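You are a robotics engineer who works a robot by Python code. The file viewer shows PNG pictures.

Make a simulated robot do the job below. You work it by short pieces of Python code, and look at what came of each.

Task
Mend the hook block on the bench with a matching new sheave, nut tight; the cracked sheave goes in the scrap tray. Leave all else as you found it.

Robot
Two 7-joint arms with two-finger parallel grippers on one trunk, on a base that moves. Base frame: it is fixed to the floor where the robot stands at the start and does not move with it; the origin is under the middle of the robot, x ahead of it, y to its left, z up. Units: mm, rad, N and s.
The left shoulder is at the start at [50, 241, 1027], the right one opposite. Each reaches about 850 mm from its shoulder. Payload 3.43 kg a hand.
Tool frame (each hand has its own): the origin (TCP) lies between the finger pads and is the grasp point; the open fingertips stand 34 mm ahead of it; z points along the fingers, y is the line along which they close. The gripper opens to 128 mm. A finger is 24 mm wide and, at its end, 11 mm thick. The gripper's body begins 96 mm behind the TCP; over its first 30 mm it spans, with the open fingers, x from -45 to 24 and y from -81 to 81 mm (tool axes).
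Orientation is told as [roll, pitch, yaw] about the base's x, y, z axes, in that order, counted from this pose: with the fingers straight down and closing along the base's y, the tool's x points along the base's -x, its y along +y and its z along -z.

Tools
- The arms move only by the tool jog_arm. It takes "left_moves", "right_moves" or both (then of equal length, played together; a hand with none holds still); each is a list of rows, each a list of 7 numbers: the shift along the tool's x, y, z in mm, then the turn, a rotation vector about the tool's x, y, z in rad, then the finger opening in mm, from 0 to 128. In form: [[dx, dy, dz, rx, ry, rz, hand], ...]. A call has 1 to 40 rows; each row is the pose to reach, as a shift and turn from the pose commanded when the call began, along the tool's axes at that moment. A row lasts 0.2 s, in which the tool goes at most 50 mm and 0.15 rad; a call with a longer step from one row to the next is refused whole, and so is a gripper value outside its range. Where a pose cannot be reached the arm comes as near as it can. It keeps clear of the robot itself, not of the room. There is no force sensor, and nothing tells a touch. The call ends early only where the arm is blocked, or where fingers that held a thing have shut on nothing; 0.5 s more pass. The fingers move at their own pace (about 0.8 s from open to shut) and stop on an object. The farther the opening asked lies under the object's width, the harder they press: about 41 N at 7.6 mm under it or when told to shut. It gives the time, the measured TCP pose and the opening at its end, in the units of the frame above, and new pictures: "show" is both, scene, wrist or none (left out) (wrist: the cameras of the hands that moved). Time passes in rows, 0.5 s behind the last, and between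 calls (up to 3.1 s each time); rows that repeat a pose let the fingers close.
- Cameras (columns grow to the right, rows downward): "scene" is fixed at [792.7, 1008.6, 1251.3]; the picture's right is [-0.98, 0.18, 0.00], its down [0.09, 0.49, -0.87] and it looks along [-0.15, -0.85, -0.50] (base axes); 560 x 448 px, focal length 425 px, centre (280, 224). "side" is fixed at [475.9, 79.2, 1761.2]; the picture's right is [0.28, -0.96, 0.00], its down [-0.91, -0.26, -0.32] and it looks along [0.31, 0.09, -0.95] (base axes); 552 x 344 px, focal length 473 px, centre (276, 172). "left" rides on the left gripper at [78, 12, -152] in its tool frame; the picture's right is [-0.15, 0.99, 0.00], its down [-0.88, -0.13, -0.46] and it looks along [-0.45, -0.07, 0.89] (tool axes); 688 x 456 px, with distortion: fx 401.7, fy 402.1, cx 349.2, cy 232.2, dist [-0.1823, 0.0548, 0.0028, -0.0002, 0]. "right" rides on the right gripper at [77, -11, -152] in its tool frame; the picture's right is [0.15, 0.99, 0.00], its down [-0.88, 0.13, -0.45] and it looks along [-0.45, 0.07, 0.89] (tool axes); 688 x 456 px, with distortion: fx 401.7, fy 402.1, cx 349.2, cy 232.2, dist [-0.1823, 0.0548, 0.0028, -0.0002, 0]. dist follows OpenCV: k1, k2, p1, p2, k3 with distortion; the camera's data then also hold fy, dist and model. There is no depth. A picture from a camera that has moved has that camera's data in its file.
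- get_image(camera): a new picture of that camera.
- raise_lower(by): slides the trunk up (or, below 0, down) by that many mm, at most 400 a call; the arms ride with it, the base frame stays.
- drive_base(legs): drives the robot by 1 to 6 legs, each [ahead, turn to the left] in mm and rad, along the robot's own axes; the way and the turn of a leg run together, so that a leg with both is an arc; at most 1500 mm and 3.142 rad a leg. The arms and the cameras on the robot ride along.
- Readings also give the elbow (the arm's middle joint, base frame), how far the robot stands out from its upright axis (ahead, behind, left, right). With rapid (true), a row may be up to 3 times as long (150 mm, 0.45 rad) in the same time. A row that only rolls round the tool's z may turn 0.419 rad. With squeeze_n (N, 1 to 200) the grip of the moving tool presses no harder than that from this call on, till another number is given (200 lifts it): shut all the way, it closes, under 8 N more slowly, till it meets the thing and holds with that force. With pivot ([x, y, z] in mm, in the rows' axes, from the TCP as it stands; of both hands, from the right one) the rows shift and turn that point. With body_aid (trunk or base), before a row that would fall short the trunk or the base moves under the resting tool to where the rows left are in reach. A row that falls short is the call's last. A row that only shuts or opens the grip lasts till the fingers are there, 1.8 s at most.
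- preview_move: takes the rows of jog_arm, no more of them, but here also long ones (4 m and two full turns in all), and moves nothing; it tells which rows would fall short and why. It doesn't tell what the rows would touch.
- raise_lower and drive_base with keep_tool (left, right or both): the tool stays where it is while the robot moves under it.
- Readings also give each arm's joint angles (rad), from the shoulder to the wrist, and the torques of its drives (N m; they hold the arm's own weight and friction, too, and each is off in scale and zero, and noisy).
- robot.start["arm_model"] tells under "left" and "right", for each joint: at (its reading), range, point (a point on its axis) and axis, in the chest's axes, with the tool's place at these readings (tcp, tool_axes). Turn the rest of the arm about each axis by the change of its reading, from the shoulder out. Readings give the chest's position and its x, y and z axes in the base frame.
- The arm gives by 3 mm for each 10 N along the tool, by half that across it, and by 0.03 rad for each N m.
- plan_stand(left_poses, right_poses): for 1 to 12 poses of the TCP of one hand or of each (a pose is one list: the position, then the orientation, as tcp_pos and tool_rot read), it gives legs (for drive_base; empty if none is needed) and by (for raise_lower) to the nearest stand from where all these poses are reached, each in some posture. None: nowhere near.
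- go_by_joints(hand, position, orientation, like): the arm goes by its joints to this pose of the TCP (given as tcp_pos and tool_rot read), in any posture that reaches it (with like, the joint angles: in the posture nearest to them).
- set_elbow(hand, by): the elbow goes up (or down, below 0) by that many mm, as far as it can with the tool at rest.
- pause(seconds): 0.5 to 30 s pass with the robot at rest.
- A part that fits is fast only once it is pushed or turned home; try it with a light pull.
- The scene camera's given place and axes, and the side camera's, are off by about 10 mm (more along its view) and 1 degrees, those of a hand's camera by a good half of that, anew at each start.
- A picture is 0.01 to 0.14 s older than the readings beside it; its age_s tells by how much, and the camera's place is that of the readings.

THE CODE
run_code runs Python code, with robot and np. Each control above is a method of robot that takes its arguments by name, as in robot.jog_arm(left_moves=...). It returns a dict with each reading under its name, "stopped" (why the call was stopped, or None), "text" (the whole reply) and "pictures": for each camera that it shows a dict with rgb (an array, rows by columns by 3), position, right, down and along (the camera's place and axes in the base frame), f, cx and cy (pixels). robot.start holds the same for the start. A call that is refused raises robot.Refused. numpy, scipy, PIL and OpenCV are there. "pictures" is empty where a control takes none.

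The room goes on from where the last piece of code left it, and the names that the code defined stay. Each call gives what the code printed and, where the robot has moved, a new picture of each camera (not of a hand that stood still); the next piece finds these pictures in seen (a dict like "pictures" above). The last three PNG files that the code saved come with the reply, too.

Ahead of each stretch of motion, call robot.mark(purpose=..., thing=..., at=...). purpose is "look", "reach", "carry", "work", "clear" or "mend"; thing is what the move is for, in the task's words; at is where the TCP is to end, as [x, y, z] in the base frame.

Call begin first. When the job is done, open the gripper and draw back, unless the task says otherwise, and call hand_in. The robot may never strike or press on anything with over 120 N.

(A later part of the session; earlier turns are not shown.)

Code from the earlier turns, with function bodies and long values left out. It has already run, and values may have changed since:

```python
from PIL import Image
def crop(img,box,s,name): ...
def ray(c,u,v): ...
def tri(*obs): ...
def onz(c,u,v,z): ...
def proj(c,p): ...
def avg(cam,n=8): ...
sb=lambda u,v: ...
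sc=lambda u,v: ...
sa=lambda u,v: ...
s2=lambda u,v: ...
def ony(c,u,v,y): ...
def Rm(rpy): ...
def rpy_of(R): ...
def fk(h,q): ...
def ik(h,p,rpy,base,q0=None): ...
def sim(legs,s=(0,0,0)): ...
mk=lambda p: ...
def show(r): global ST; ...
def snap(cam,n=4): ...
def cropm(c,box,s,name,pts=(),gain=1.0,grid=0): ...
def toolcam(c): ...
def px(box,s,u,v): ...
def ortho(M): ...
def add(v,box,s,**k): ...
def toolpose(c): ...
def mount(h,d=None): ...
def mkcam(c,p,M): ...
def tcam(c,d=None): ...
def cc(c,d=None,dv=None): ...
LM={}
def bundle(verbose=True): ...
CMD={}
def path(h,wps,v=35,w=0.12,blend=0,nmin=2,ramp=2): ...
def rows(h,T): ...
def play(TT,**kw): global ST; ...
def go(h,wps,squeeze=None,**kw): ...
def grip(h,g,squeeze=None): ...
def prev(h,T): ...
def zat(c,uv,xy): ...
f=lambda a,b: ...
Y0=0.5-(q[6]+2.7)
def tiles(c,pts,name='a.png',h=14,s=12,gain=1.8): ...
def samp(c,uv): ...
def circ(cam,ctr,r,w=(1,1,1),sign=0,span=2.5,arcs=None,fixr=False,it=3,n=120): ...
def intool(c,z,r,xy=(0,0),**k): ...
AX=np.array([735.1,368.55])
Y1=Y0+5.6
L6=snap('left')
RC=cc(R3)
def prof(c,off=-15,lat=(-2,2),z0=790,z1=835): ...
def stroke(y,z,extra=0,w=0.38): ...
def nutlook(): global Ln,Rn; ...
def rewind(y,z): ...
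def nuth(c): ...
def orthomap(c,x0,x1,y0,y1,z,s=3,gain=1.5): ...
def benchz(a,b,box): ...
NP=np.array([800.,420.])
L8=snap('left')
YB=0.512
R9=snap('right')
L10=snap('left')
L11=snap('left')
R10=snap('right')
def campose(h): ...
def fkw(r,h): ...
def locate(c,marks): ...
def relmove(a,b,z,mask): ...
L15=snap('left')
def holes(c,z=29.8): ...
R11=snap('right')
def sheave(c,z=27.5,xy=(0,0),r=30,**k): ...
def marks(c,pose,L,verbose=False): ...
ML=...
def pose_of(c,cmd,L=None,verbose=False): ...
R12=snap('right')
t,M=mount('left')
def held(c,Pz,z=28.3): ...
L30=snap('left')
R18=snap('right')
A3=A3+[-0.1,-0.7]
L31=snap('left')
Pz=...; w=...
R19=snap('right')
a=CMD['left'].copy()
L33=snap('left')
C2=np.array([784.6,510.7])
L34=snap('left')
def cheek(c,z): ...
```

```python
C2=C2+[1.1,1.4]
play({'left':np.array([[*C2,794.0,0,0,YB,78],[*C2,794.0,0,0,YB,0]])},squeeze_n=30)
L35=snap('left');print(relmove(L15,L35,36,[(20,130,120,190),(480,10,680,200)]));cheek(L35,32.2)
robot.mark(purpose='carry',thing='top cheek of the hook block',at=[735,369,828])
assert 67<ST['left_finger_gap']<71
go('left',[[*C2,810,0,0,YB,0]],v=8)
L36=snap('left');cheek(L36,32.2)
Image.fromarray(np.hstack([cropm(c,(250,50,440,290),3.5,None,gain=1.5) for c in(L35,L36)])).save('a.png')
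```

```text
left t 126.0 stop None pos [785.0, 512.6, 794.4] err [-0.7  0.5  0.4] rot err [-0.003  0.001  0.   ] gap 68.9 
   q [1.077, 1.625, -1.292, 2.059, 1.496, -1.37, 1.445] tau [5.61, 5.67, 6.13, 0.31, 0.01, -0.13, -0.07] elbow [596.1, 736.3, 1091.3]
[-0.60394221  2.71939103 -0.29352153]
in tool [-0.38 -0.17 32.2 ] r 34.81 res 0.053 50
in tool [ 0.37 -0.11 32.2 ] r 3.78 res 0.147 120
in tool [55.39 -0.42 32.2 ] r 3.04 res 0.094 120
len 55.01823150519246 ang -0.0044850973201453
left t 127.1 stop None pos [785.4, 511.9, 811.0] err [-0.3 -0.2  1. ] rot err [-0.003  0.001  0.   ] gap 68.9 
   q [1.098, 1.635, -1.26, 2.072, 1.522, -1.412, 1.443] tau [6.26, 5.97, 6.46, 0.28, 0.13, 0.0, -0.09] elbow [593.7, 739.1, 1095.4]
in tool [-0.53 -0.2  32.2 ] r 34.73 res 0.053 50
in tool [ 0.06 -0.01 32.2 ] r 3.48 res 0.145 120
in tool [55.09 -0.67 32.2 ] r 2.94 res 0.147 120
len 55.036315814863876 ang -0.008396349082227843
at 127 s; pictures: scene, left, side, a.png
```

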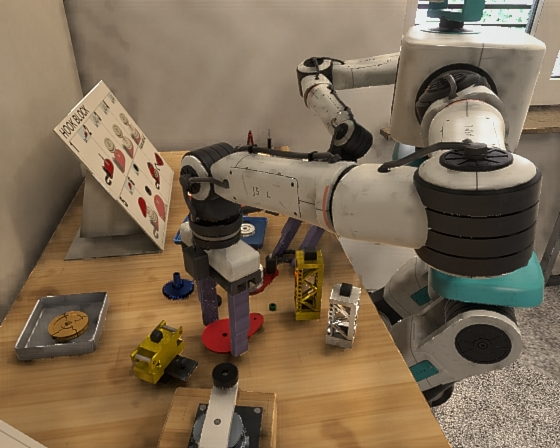

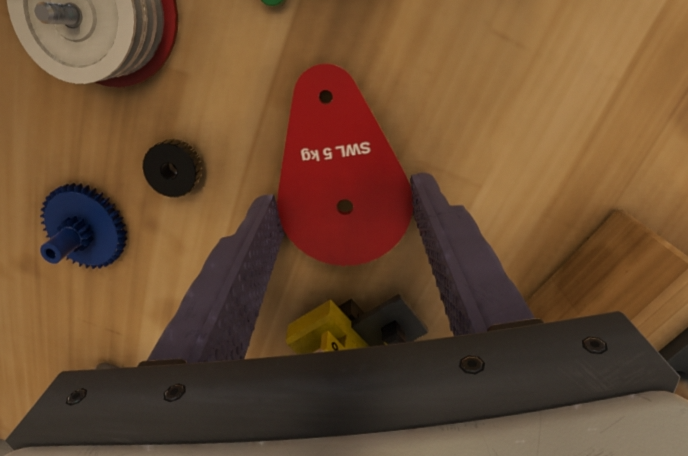

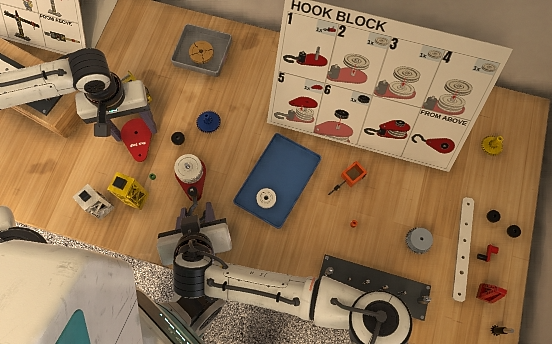

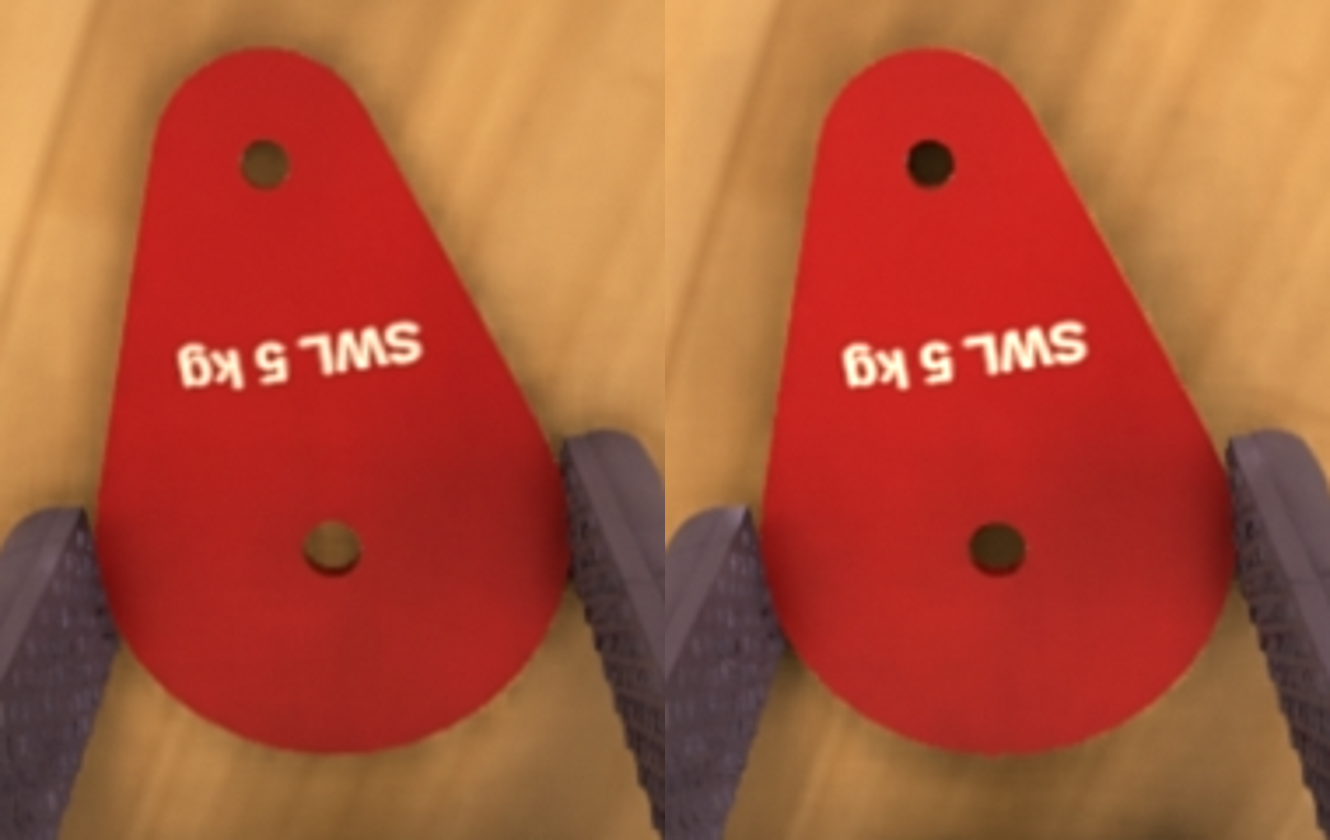

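```python
A4=np.array([734.8,368.2])
go('left',[[*C2,860,0,0,YB,0],[*A4,861,0,0,YB,0],[*A4,850.5,0,0,YB,0]],v=20,blend=[30,10],ramp=5)
L37=snap('left');R20=snap('right')
ML2={k:v for k,v in ML.items() if k!='pin'}
def cheekw(c,cmd,z):
    Pz=pose_of(c,cmd,ML2);a,h=cheek(c,z);W=[Pz[0]+Pz[1]@(p+[0,0,4]) for p in(a,h[1])];print('  WORLD',W[0].round(2),W[1].round(2));return W
W=cheekw(L37,CMD['left'],32.6)
W11=cheekw(L11,[*AX,850,0,0,YB],29.8)
Pz=pose_of(L10,[*AX,825.2,0,0,YB],ML2);print('seated',Pz[0]+Pz[1]@[-.8,-.3,33.8],Pz[0]+Pz[1]@[54.3,-.8,33.8],ML['pin'][0])
Pz=pose_of(L33,[*A3,820,0,0,YB],ML2);k=mkcam(L33,Pz[0]+Pz[1]@t,Pz[1]@M);print(circ(k,[*AX,791.5],29,sign=1,arcs=[(-70,130)])[:3],circ(k,ML['pin'][0],1.6,sign=1,w=(-1,0,1.5),span=1)[:3])
Image.fromarray(np.hstack([cropm(c,(275,270,395,385),6,None,gain=1.5) for c in(R10,R20)])).save('b.png')
Image.fromarray(np.hstack([cropm(c,(270,50,420,280),4.5,None,gain=1.6) for c in(L11,L37)])).save('a.png')
```

```text
left t 130.4 stop None pos [735.5, 368.5, 849.3] err [ 0.7  0.3 -1.2] rot err [-0.002  0.001  0.   ] gap 68.9 
   q [1.276, 1.236, -1.244, 2.227, 1.527, -1.665, 1.972] tau [8.69, 2.76, 6.01, 0.48, 0.05, 0.12, -0.12] elbow [681.3, 663.9, 1058.9]
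pose [735.15 368.93 848.97] d [ 0.3506  0.7271 -1.5284 -0.0045  0.0038  0.0013] ['green', 'small', 'nut'] res px 0.16
in tool [-1.01 -0.25 32.6 ] r 34.64 res 0.093 50
in tool [ 0.11 -0.35 32.6 ] r 3.72 res 0.126 120
in tool [55.35 -0.66 32.6 ] r 3.44 res 0.101 120
len 55.243575992366715 ang -0.007245586091988597
  WORLD [736.01 369.03 812.37] [687.12 341.01 812.68]
pose [734.97 368.98 848.97] d [-0.128   0.4337 -1.0325 -0.0004  0.0004 -0.0001] ['green', 'small', 'nut'] res px 0.02
in tool [-0.88 -0.36 29.8 ] r 34.9 res 0.059 50
in tool [-0.17 -0.52 29.8 ] r 3.8 res 0.151 120
in tool [54.15 -0.94 29.8 ] r 3.03 res 0.103 120
len 54.32077005226468 ang -0.010503740921884362
  WORLD [735.9  369.09 815.17] [688.21 341.63 815.2 ]
pose [734.66 368.27 825.44] d [-0.4375 -0.2832  0.2435  0.0012  0.0005  0.001 ] ['green', 'small', 'nut'] res px 0.07
seated [735.48990002 368.4397694  791.64330456] [687.72891809 340.95980391 791.63320326] [687.39191973 341.10296403 800.4896503 ]
pose [735.87 368.9  819.17] d [ 0.6666  0.6024 -0.8288 -0.0043  0.0035 -0.0031] ['green', 'small', 'nut'] res px 0.13
(array([736.01060521, 368.60193795, 791.5       ]), np.float64(28.986730832478646), 0.050756737360131865) (array([687.33250389, 340.9832766 , 800.4896503 ]), np.float64(1.7066481624790109), 0.0996405541864015)
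at 130 s; pictures: scene, left, side, b.png, a.png
```

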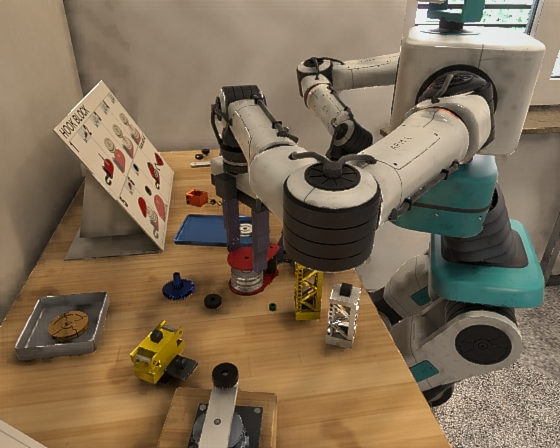

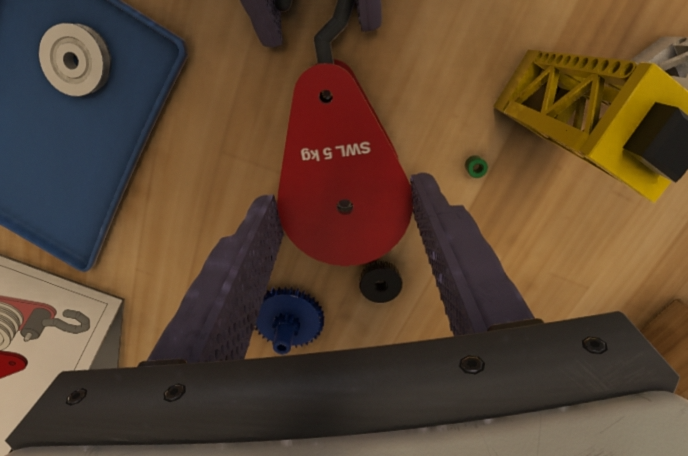

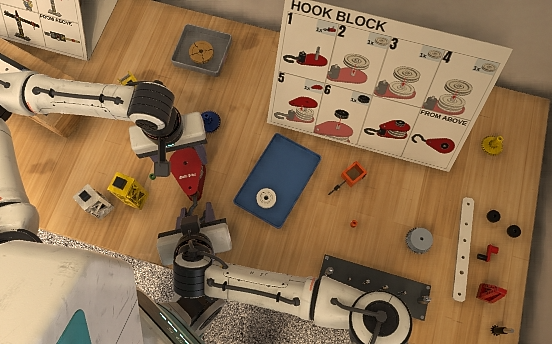

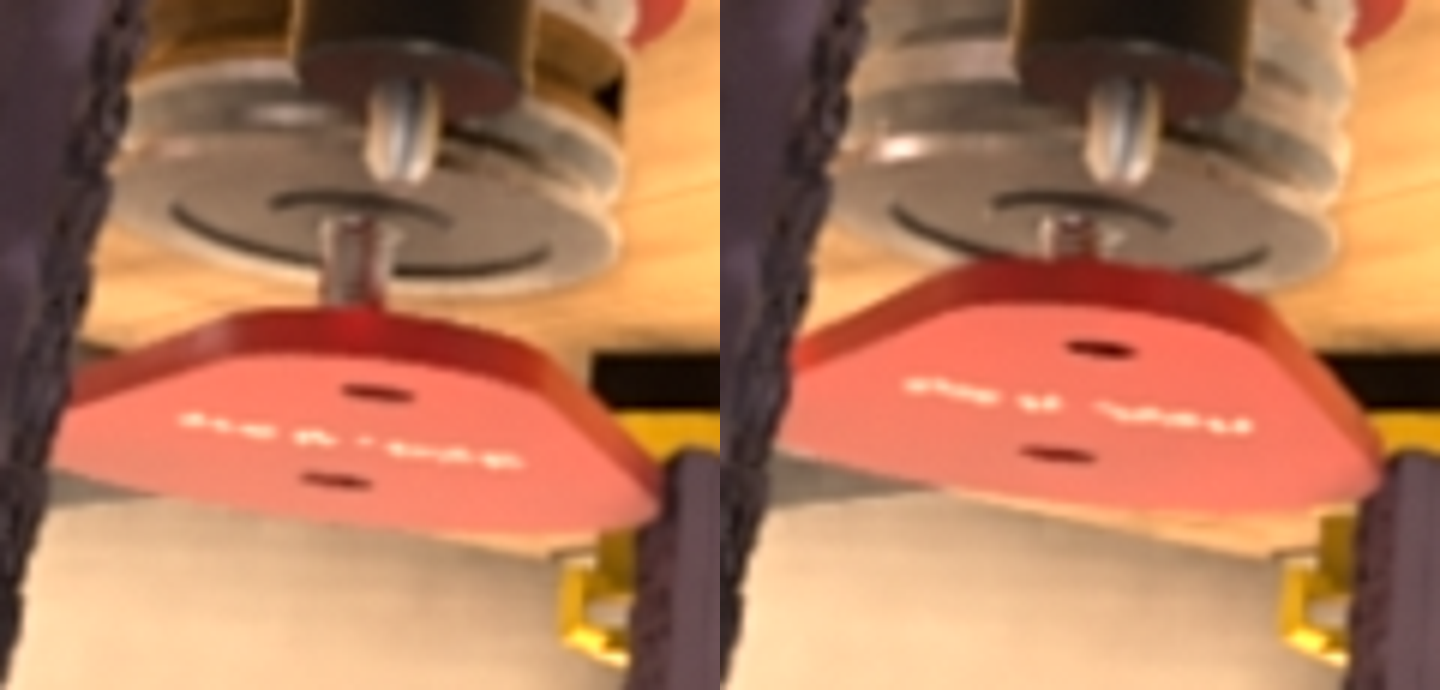

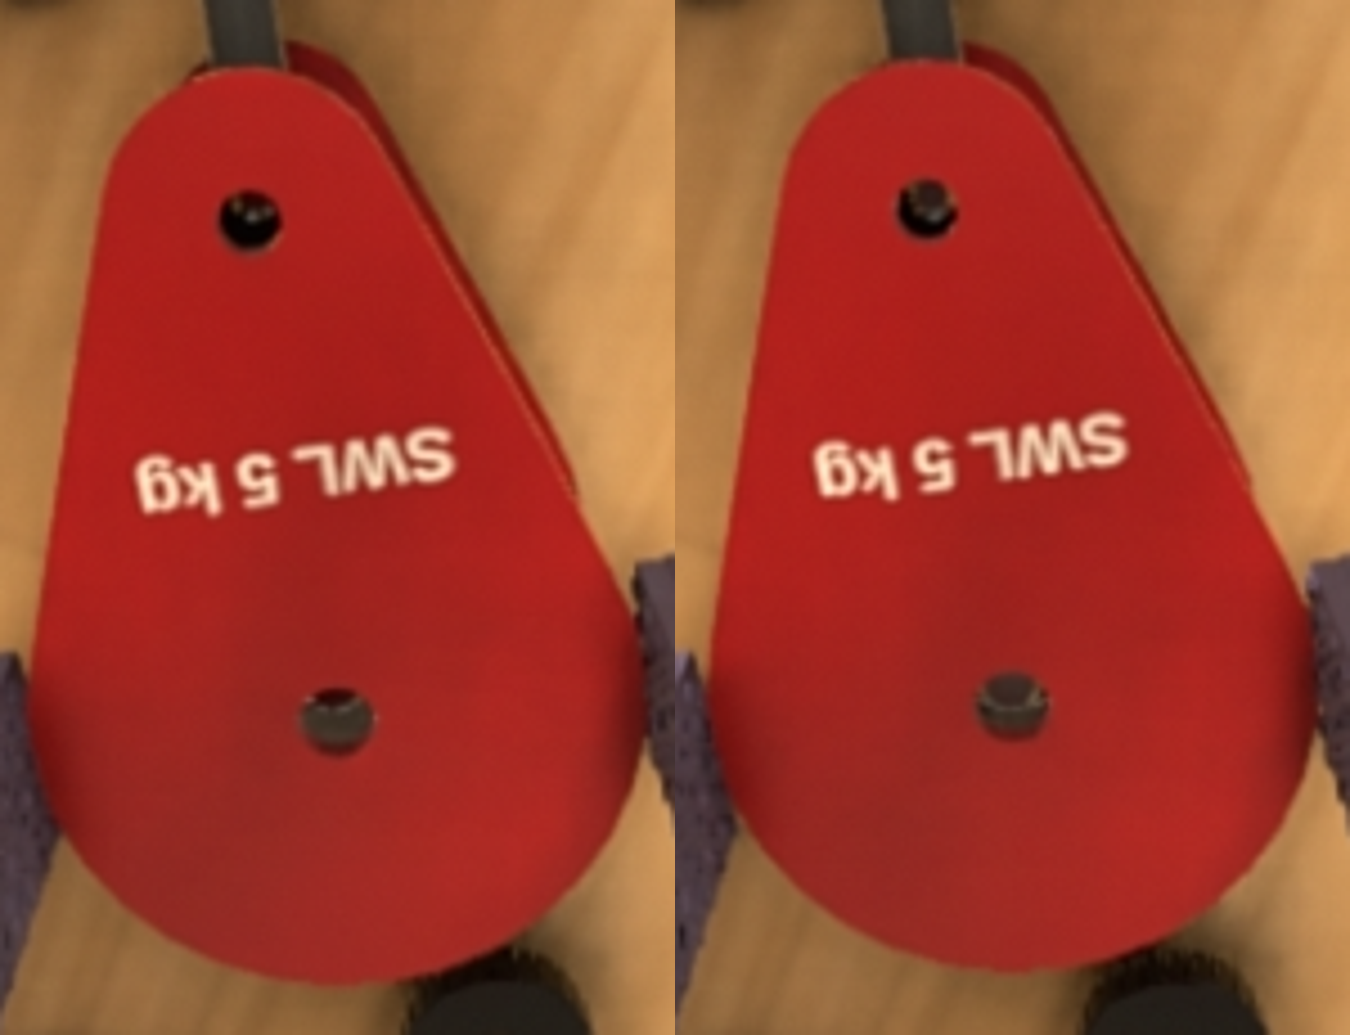

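```python
A4=A4+[0.1,-0.4]
go('left',[[*A4,849.5,0,0,YB,0],[*A4,842,0,0,YB,0]],v=2.5,blend=.5)
L38=snap('left');W=cheekw(L38,CMD['left'],32.6)
if W[0][2]<806 and ST['left_joint torques'][2]>4.9:
    go('left',[[*A4,828.2,0,0,YB,0]],v=2.5)
    L39=snap('left');W=cheekw(L39,CMD['left'],32.6)
Ln=snap('left');R21=snap('right');print(prof(R21),prof(R9),sep='\n')
Image.fromarray(np.hstack([cropm(c,(280,260,400,370),6,None,gain=1.5) for c in(R9,R21)])).save('b.png')
Image.fromarray(np.hstack([cropm(c,(270,50,420,280),4.5,None,gain=1.6) for c in(L10,Ln)])).save('a.png')
```

```text
left t 131.8 stop None pos [735.8, 368.1, 842.5] err [0.9 0.3 0.5] rot err [-0.003  0.001  0.   ] gap 68.9 
   q [1.26, 1.234, -1.253, 2.225, 1.506, -1.648, 1.97] tau [8.51, 2.96, 5.82, 0.4, -0.02, 0.17, -0.11] elbow [682.2, 663.0, 1055.5]
pose [735.7  368.22 841.58] d [ 0.7988  0.4197 -0.4185 -0.0073  0.0029  0.001 ] ['green', 'small', 'nut'] res px 0.19
in tool [-0.97 -0.25 32.6 ] r 34.69 res 0.075 50
in tool [-0.76  0.3  32.6 ] r 3.15 res 0.092 120
in tool [55.14 -0.66 32.6 ] r 3.27 res 0.101 120
len 55.905882291631606 ang -0.007258972286194437
  WORLD [736.57 368.21 804.98] [687.88 340.32 805.32]
left t 133.6 stop None pos [734.6, 367.8, 828.7] err [-0.3  0.   0.5] rot err [-0.004 -0.     0.   ] gap 68.9 
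   q [1.229, 1.237, -1.269, 2.225, 1.473, -1.616, 1.967] tau [7.56, 2.67, 5.21, 0.66, 0.37, 0.0, -0.12] elbow [680.7, 666.2, 1048.6]
pose [735.08 368.62 828.5 ] d [ 0.1802  0.8201  0.3025 -0.0062  0.0031  0.0017] ['green', 'small', 'nut'] res px 0.13
in tool [-0.39 -0.24 32.6 ] r 34.91 res 0.053 50
in tool [-0.95 -0.39 32.6 ] r 4.17 res 0.136 107
in tool [54.42 -0.95 32.6 ] r 1.91 res 0.046 120
len 55.3743618421212 ang -0.012859233162035237
  WORLD [735.43 368.37 791.9 ] [688.03 340.82 792.22]
[(789.42, -20), (791.25, 46), (793.22, -37), (798.73, -43), (803.03, 51), (804.98, 18), (806.82, -70), (810.22, 53), (811.95, 45), (816.57, -20), (818.38, 33), (821.16, -19), (824.78, -109), (827.04, 15), (828.91, 19), (832.5, 15)]
[(788.9, -19), (791.24, 48), (793.15, -36), (798.08, -39), (801.25, 13), (802.75, 20), (805.44, 23), (810.12, 58), (812.1, 41), (816.61, -23), (818.39, 32), (821.22, -20), (824.82, -106), (827.01, 15), (829.06, 20), (832.58, 14)]
at 134 s; pictures: scene, left, side, b.png, a.png
```

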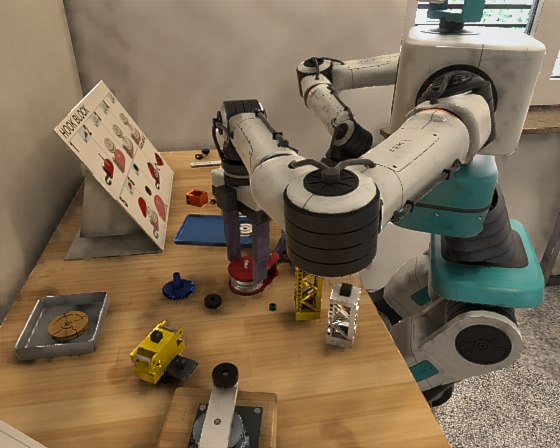

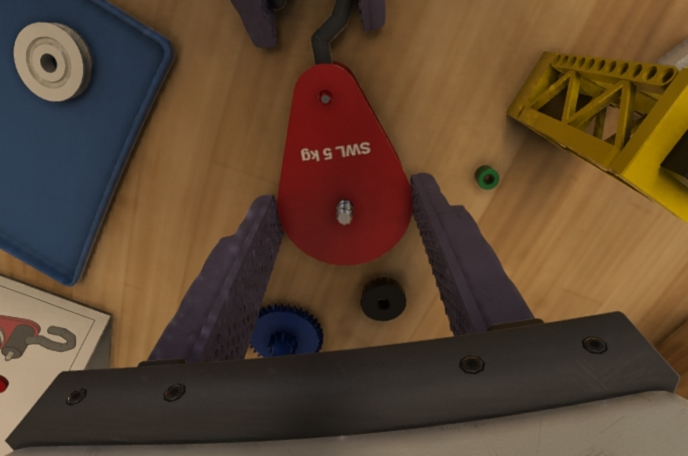

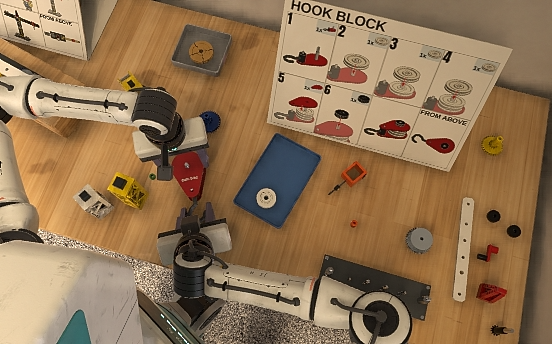

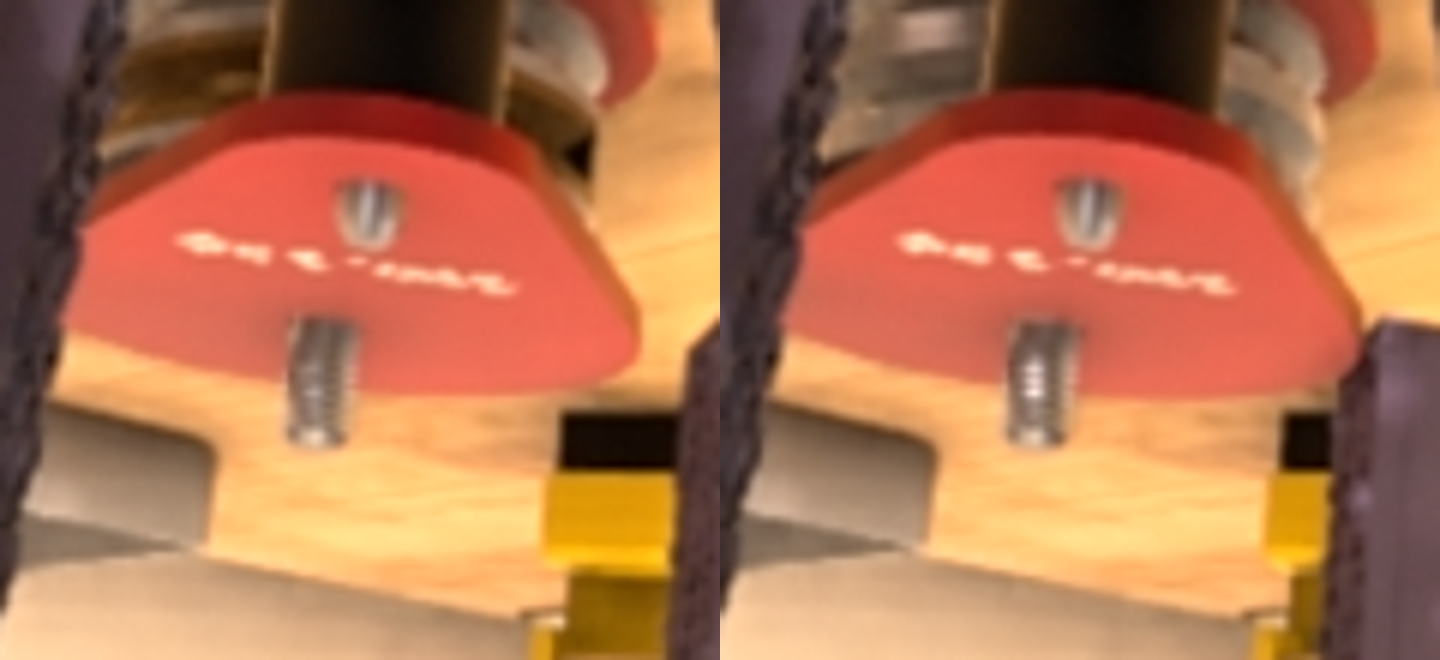

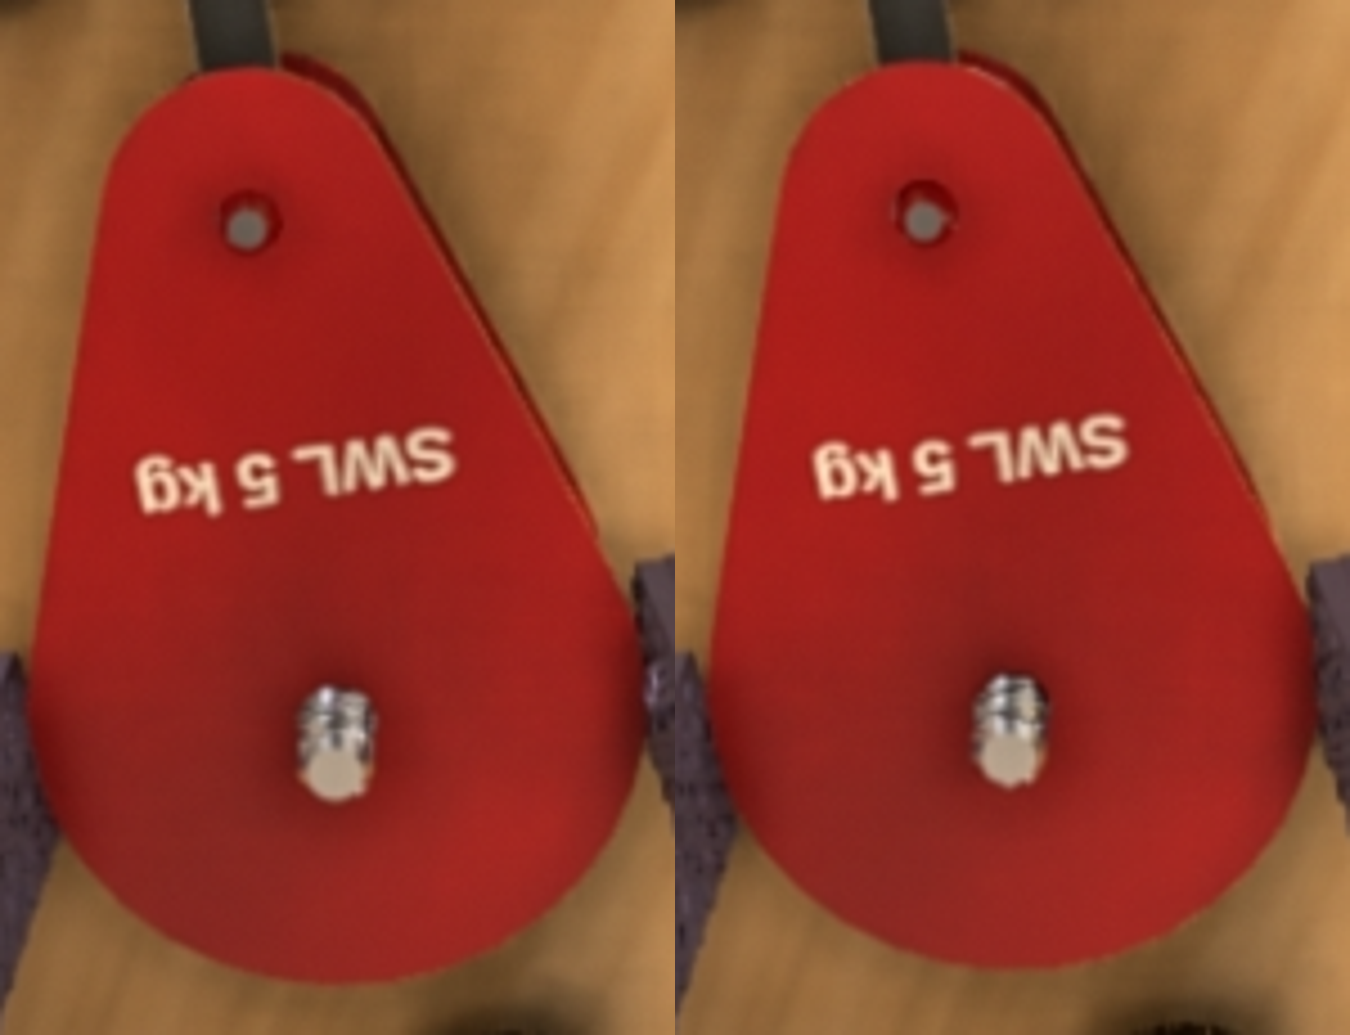

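```python
robot.mark(purpose='clear',thing='top cheek of the hook block',at=[735,368,828])
grip('left',82)
L40=snap('left');R22=snap('right');Pz=pose_of(L40,CMD['left'],ML2);k=mkcam(L40,Pz[0]+Pz[1]@t,Pz[1]@M)
AXW=circ(k,[*AX,795.8],34.9,w=(1,-1,-1),sign=1,arcs=[(-60,120)])[0];PINW=circ(k,ML['pin'][0],1.9,sign=1,w=(-1,0,1.5),span=1)[0];print(AXW,PINW)
robot.mark(purpose='reach',thing='nut',at=[800,420,796])
go('left',[[*A4,860,0,0,YB+.1,82],[*NP,856,0,0,Y1-.1,50],[*NP,796.6,0,0,Y1,44]],v=22,blend=[12,30],ramp=4)
L41=snap('left');a=intool(L41,24.8,15,w=(1,0,0),sign=-1,arcs=[(90,270)])
```

```text
left t 134.3 stop None pos [734.5, 368.4, 828.3] err [-0.4  0.6  0.1] rot err [ 0.    -0.001 -0.001] gap 81.7 
   q [1.229, 1.232, -1.271, 2.225, 1.468, -1.621, 1.972] tau [8.84, 3.31, 5.85, 0.84, 0.12, -0.05, -0.05] elbow [681.7, 664.1, 1052.3]
pose [734.8  368.63 827.47] d [-0.1002  0.8285 -0.7265 -0.0029  0.0016  0.0006] ['green', 'small', 'nut'] res px 0.07
[735.49596166 368.32077798 795.8       ] [687.41523941 341.01033871 800.4896503 ]
left t 137.5 stop None pos [799.7, 420.7, 795.3] err [-0.3  0.7 -1.3] rot err [ 0.004 -0.002 -0.002] gap 44.1 
   q [1.183, 1.326, -1.316, 2.005, 1.435, -1.501, 2.576] tau [8.34, 4.55, 6.36, 1.0, 0.06, 0.06, -0.11] elbow [663.6, 685.6, 1058.2]
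in tool [-0.3   0.41 24.8 ] r 15.19 res 0.069 60
at 138 s; pictures: scene, left, side
```

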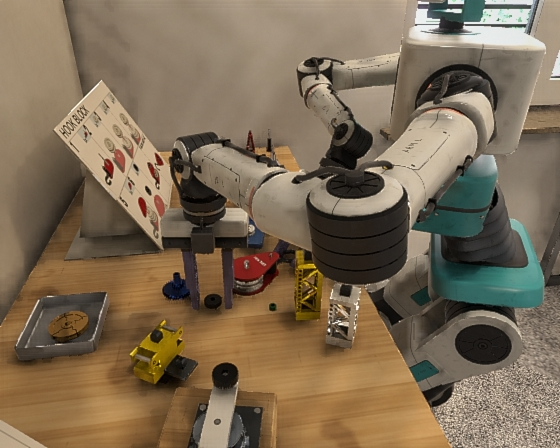

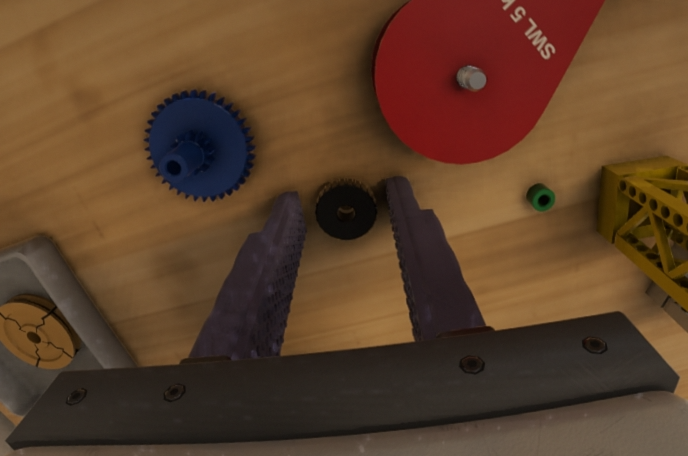

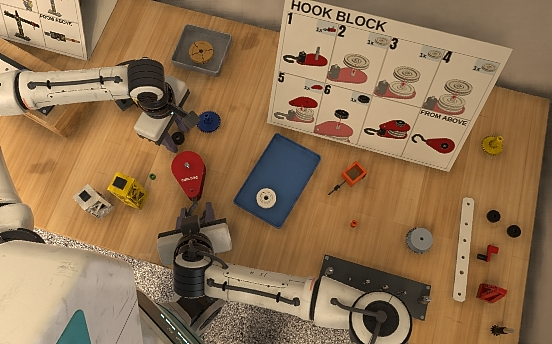

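```python
N2=NP+[-0.9,0]
play({'left':np.array([[*N2,797,0,0,Y1,38],[*N2,797,0,0,Y1,0]])},squeeze_n=20)
L42=snap('left');d=relmove(L8,L42,36,[(60,20,130,200),(260,20,360,160)]);print('vs set-down',d)
assert 27<ST['left_finger_gap']<31
robot.mark(purpose='carry',thing='nut',at=[735,368,840])
A5=np.array([735.0,368.2])
go('left',[[*N2,862,0,0,Y1,0],[*A5,863,0,0,Y1,0],[*A5,852.5,0,0,Y1,0]],v=20,blend=[24,10],ramp=5)
L43=snap('left');R23=snap('right')
ML3={'green':ML['green'],'pin':(PINW,1.9,dict(sign=1,span=1.5,w=(-1,0,1.5))),'gear':(LM['gear']+[-.3,-.5,0],3.1,dict(sign=-1,span=2))}
Pz=pose_of(L43,CMD['left'],ML3,verbose=True)
ZN=22.7-d[2];a=intool(L43,ZN,15,w=(1,0,0),sign=-1,arcs=[(100,260)],fixr=True);print(Pz[0]+Pz[1]@(a[0]+[0,0,14.5]))
Pz=pose_of(L6,[*AX,834.4,0,0,Y1],ML3,verbose=True);a=intool(L6,22.7,15,w=(1,0,0),sign=-1,arcs=[(100,260)],fixr=True);print('on thread',Pz[0]+Pz[1]@(a[0]+[0,0,14.5]))
cropm(R23,(280,280,400,390),9,'b.png',proj(RC,[[*LM['axle'][:2],z] for z in(796,803,809,815,820,827)]),gain=1.6)
cropm(L43,(270,90,470,280),5,'a.png',gain=2)
```

```text
left t 138.9 stop None pos [799.5, 419.5, 795.8] err [ 0.4 -0.5 -1.2] rot err [ 0.004 -0.002 -0.002] gap 29.2 
   q [1.185, 1.328, -1.314, 2.011, 1.436, -1.503, 2.578] tau [8.06, 4.26, 6.14, 0.78, 0.04, 0.05, -0.08] elbow [663.1, 687.5, 1053.4]
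vs set-down [ 0.24006502  0.34033369 -2.81205686]
left t 141.6 stop None pos [733.5, 368.1, 852.7] err [-1.5 -0.1  0.2] rot err [ 0.004 -0.002 -0.002] gap 29.2 
   q [1.265, 1.225, -1.222, 2.229, 1.527, -1.684, 2.887] tau [8.2, 3.04, 5.5, 0.45, 0.0, 0.11, -0.08] elbow [683.6, 660.8, 1056.7]
   green [9.43 0.11 0.  ] 13.72 0.33 71
   pin [-0.  0.  0.] 1.89 0.04 120
   gear [ 0.38 -0.03  0.  ] 3.27 0.15 120
pose [735.17 366.93 852.18] d [ 0.1689 -1.2669 -0.3227 -0.0001 -0.0001  0.0001] ['pin'] res px 0.0
in tool [-0.1  -0.43 25.51] r 15 res 0.061 54
[735.60688837 366.96594105 812.16522143]
   green [13.93  1.01  0.  ] 17.24 0.56 79
   pin [-0.    0.01  0.  ] 1.88 0.05 120
   gear [ 0.   -0.01  0.  ] 3.16 0.09 120
pose [735.65 368.65 833.68] d [ 0.5542  0.0964 -0.7217  0.0002 -0.0006  0.0027] ['pin', 'gear'] res px 0.02
in tool [ 0.19 -0.42 22.7 ] r 15 res 0.104 53
on thread [736.06199468 368.40942679 796.47850436]
at 142 s; pictures: scene, left, side, b.png, a.png
```

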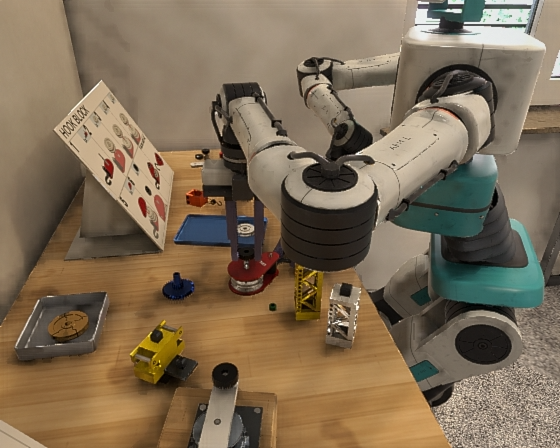

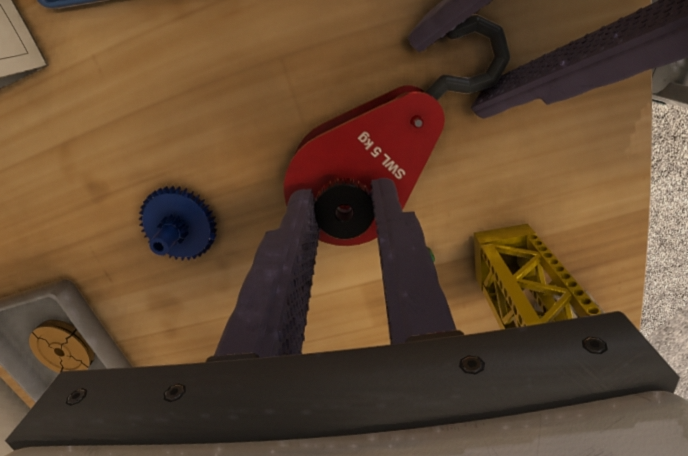

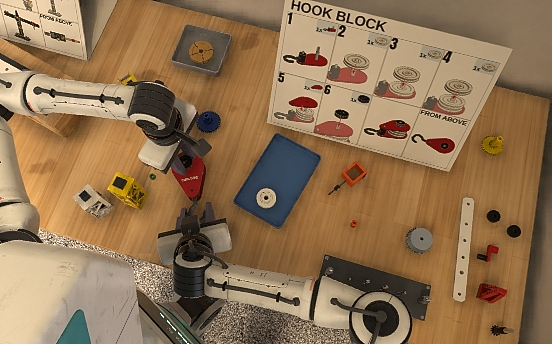

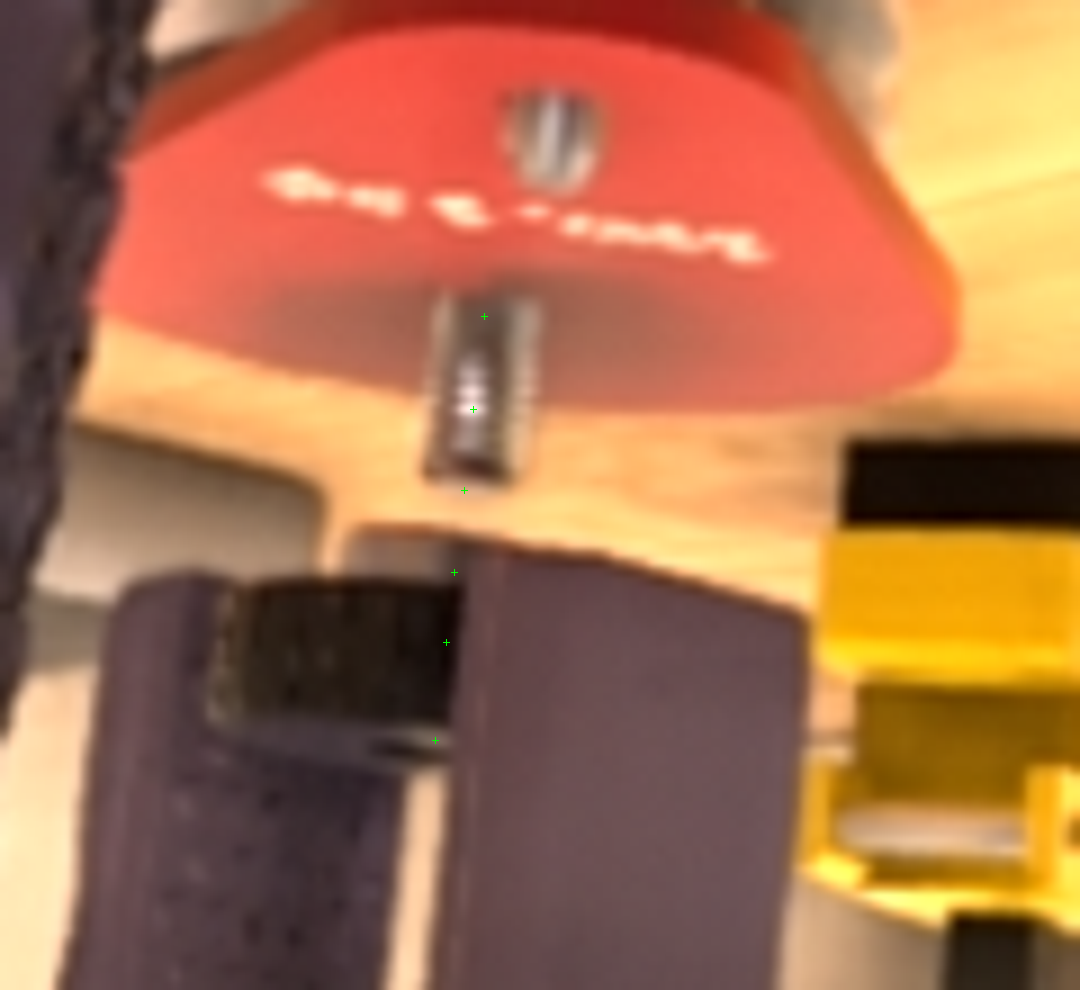

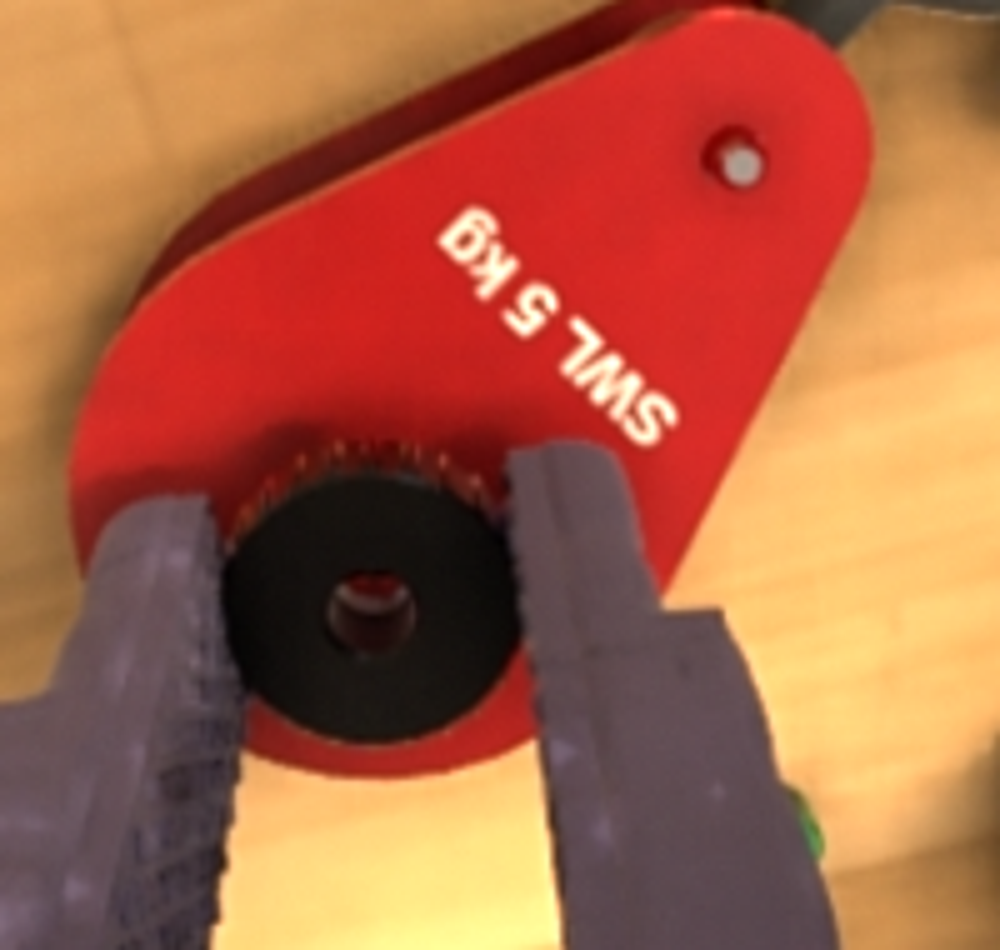

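```python
A5=A5+[0.3,1.2]
go('left',[[*A5,851,0,0,Y1,0],[*A5,844,0,0,Y1,0]],v=2.5,blend=.7)
R24=snap('right');print(prof(R24,lat=(-3,0)));h,_=nuth(R24);print(h)
if h<10.5:
    go('left',[[*(A5+[0,-.3]),839.0,0,0,Y1,0]],v=2.5)
nutlook();print(nuth(Rn))
```

```text
left t 143.1 stop None pos [735.2, 369.6, 844.2] err [-0.1  0.2  0.2] rot err [ 0.004 -0.002 -0.002] gap 29.2 
   q [1.244, 1.234, -1.23, 2.229, 1.506, -1.662, 2.876] tau [8.17, 3.03, 5.51, 0.79, -0.02, 0.14, -0.04] elbow [679.2, 665.3, 1055.4]
[(791.35, 76), (793.39, -110), (797.56, -22), (803.0, 54), (805.39, 30), (805.1, 106), (807.07, -132), (809.9, -103), (819.44, 67), (821.01, -72), (822.46, 90), (824.03, -22), (825.56, 18), (829.94, 15), (832.8, 26)]
5.7000000000000455
left t 144.0 stop None pos [734.5, 370.0, 840.4] err [-0.8  0.9  1.4] rot err [ 0.004 -0.002 -0.002] gap 29.2 
   q [1.236, 1.234, -1.236, 2.227, 1.496, -1.653, 2.876] tau [6.34, 2.64, 4.73, 0.2, -0.09, 0.29, -0.13] elbow [682.0, 663.4, 1052.9]
in tool [ 1.49 -0.17 22.7 ] r 15 res 0.098 53
[(791.3, 83), (793.35, -117), (796.28, -27), (802.6, -14), (806.49, -95), (815.98, 83), (817.83, -90), (819.44, 102), (824.76, -40), (830.42, 17), (832.4, 14)]
(5.159999999999968, -0.01999999999998181)
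at 144 s; pictures: scene, left, side, a.png, b.png
```

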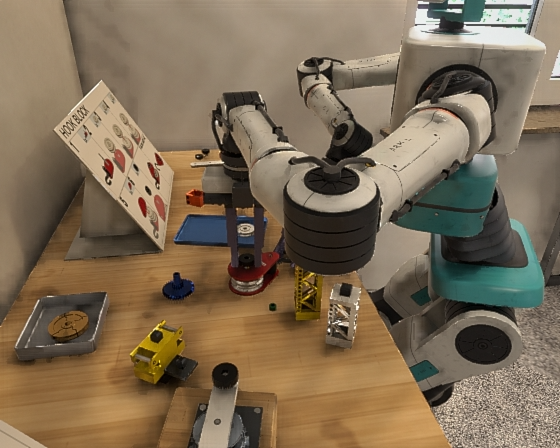

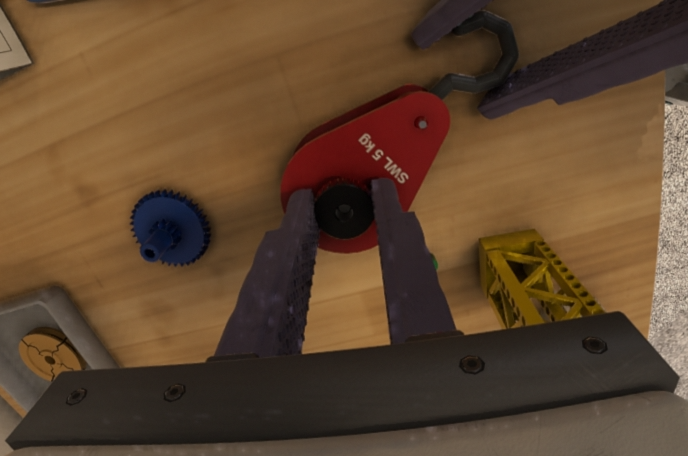

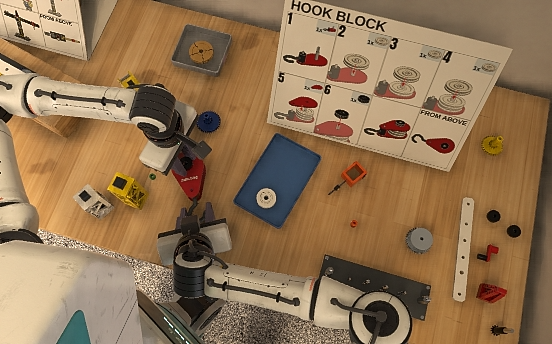

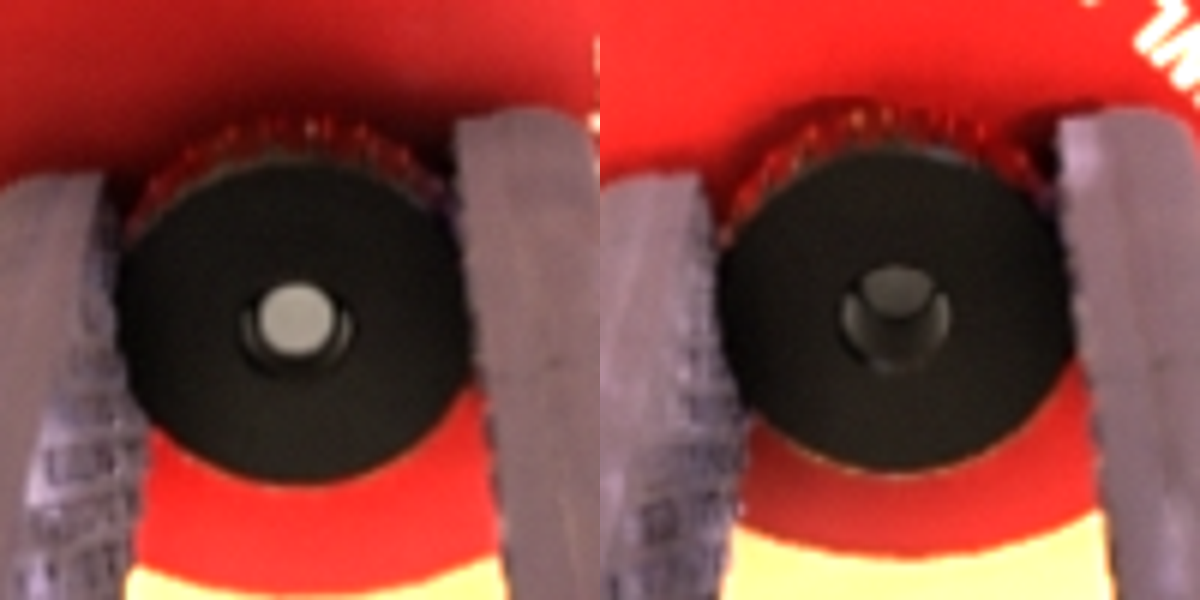

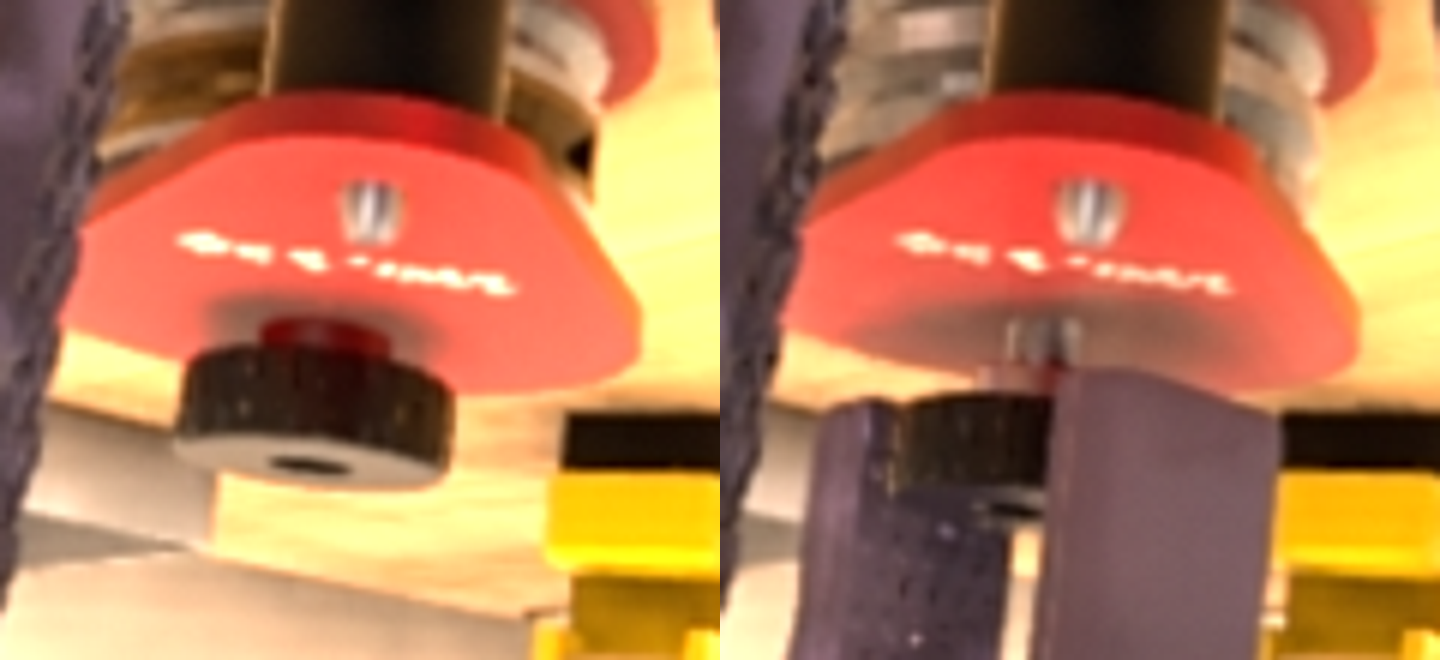

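```python
robot.mark(purpose='work',thing='nut',at=[735,369,835])
AX=np.array([735.2,368.5])
stroke(Y0,838.0,w=0.3)
L44=snap('left');a=intool(L44,24.6,15,w=(1,0,0),sign=-1,arcs=[(100,260)],fixr=True)
rewind(Y1,838.6);nutlook();print(nuth(Rn))
```

```text
left t 148.4 stop None pos [734.9, 368.5, 839.6] err [-0.3  0.   1.6] rot err [ 0.002 -0.001 -0.004] gap 29.2 
   q [1.297, 1.239, -1.306, 2.229, 1.504, -1.632, -2.721] tau [7.21, 2.94, 5.06, 0.24, -0.03, 0.0, -0.15] elbow [682.7, 664.7, 1058.0]
in tool [ 0.16 -0.35 24.6 ] r 15 res 0.053 54
left t 149.2 stop None pos [734.9, 368.7, 839.6] err [-0.3  0.2  1. ] rot err [ 0.002 -0.001 -0.004] gap 39.9 
   q [1.297, 1.239, -1.304, 2.229, 1.504, -1.632, -2.721] tau [8.21, 3.09, 5.74, 0.5, 0.02, 0.04, -0.04] elbow [680.8, 660.9, 1059.6]
left t 152.6 stop None pos [735.4, 368.3, 839.7] err [ 0.2 -0.2  1.1] rot err [0.002 0.003 0.   ] gap 39.9 
   q [1.286, 1.237, -1.288, 2.225, 1.508, -1.639, 2.878] tau [7.98, 2.68, 5.88, 0.19, 0.14, 0.05, -0.06] elbow [682.8, 664.0, 1056.0]
in tool [ 1.12 -0.23 22.7 ] r 15 res 0.097 53
[(791.29, 83), (793.33, -111), (796.24, -18), (797.61, -21), (800.4, -23), (802.24, 46), (805.36, -102), (814.93, 108), (816.75, -124), (818.39, 160), (819.52, 120), (822.31, 23), (824.65, -125), (826.81, 22), (828.95, 18), (832.78, 13)]
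(4.0499999999999545, -0.03999999999996362)
at 153 s; pictures: scene, left, side, a.png, b.png
```

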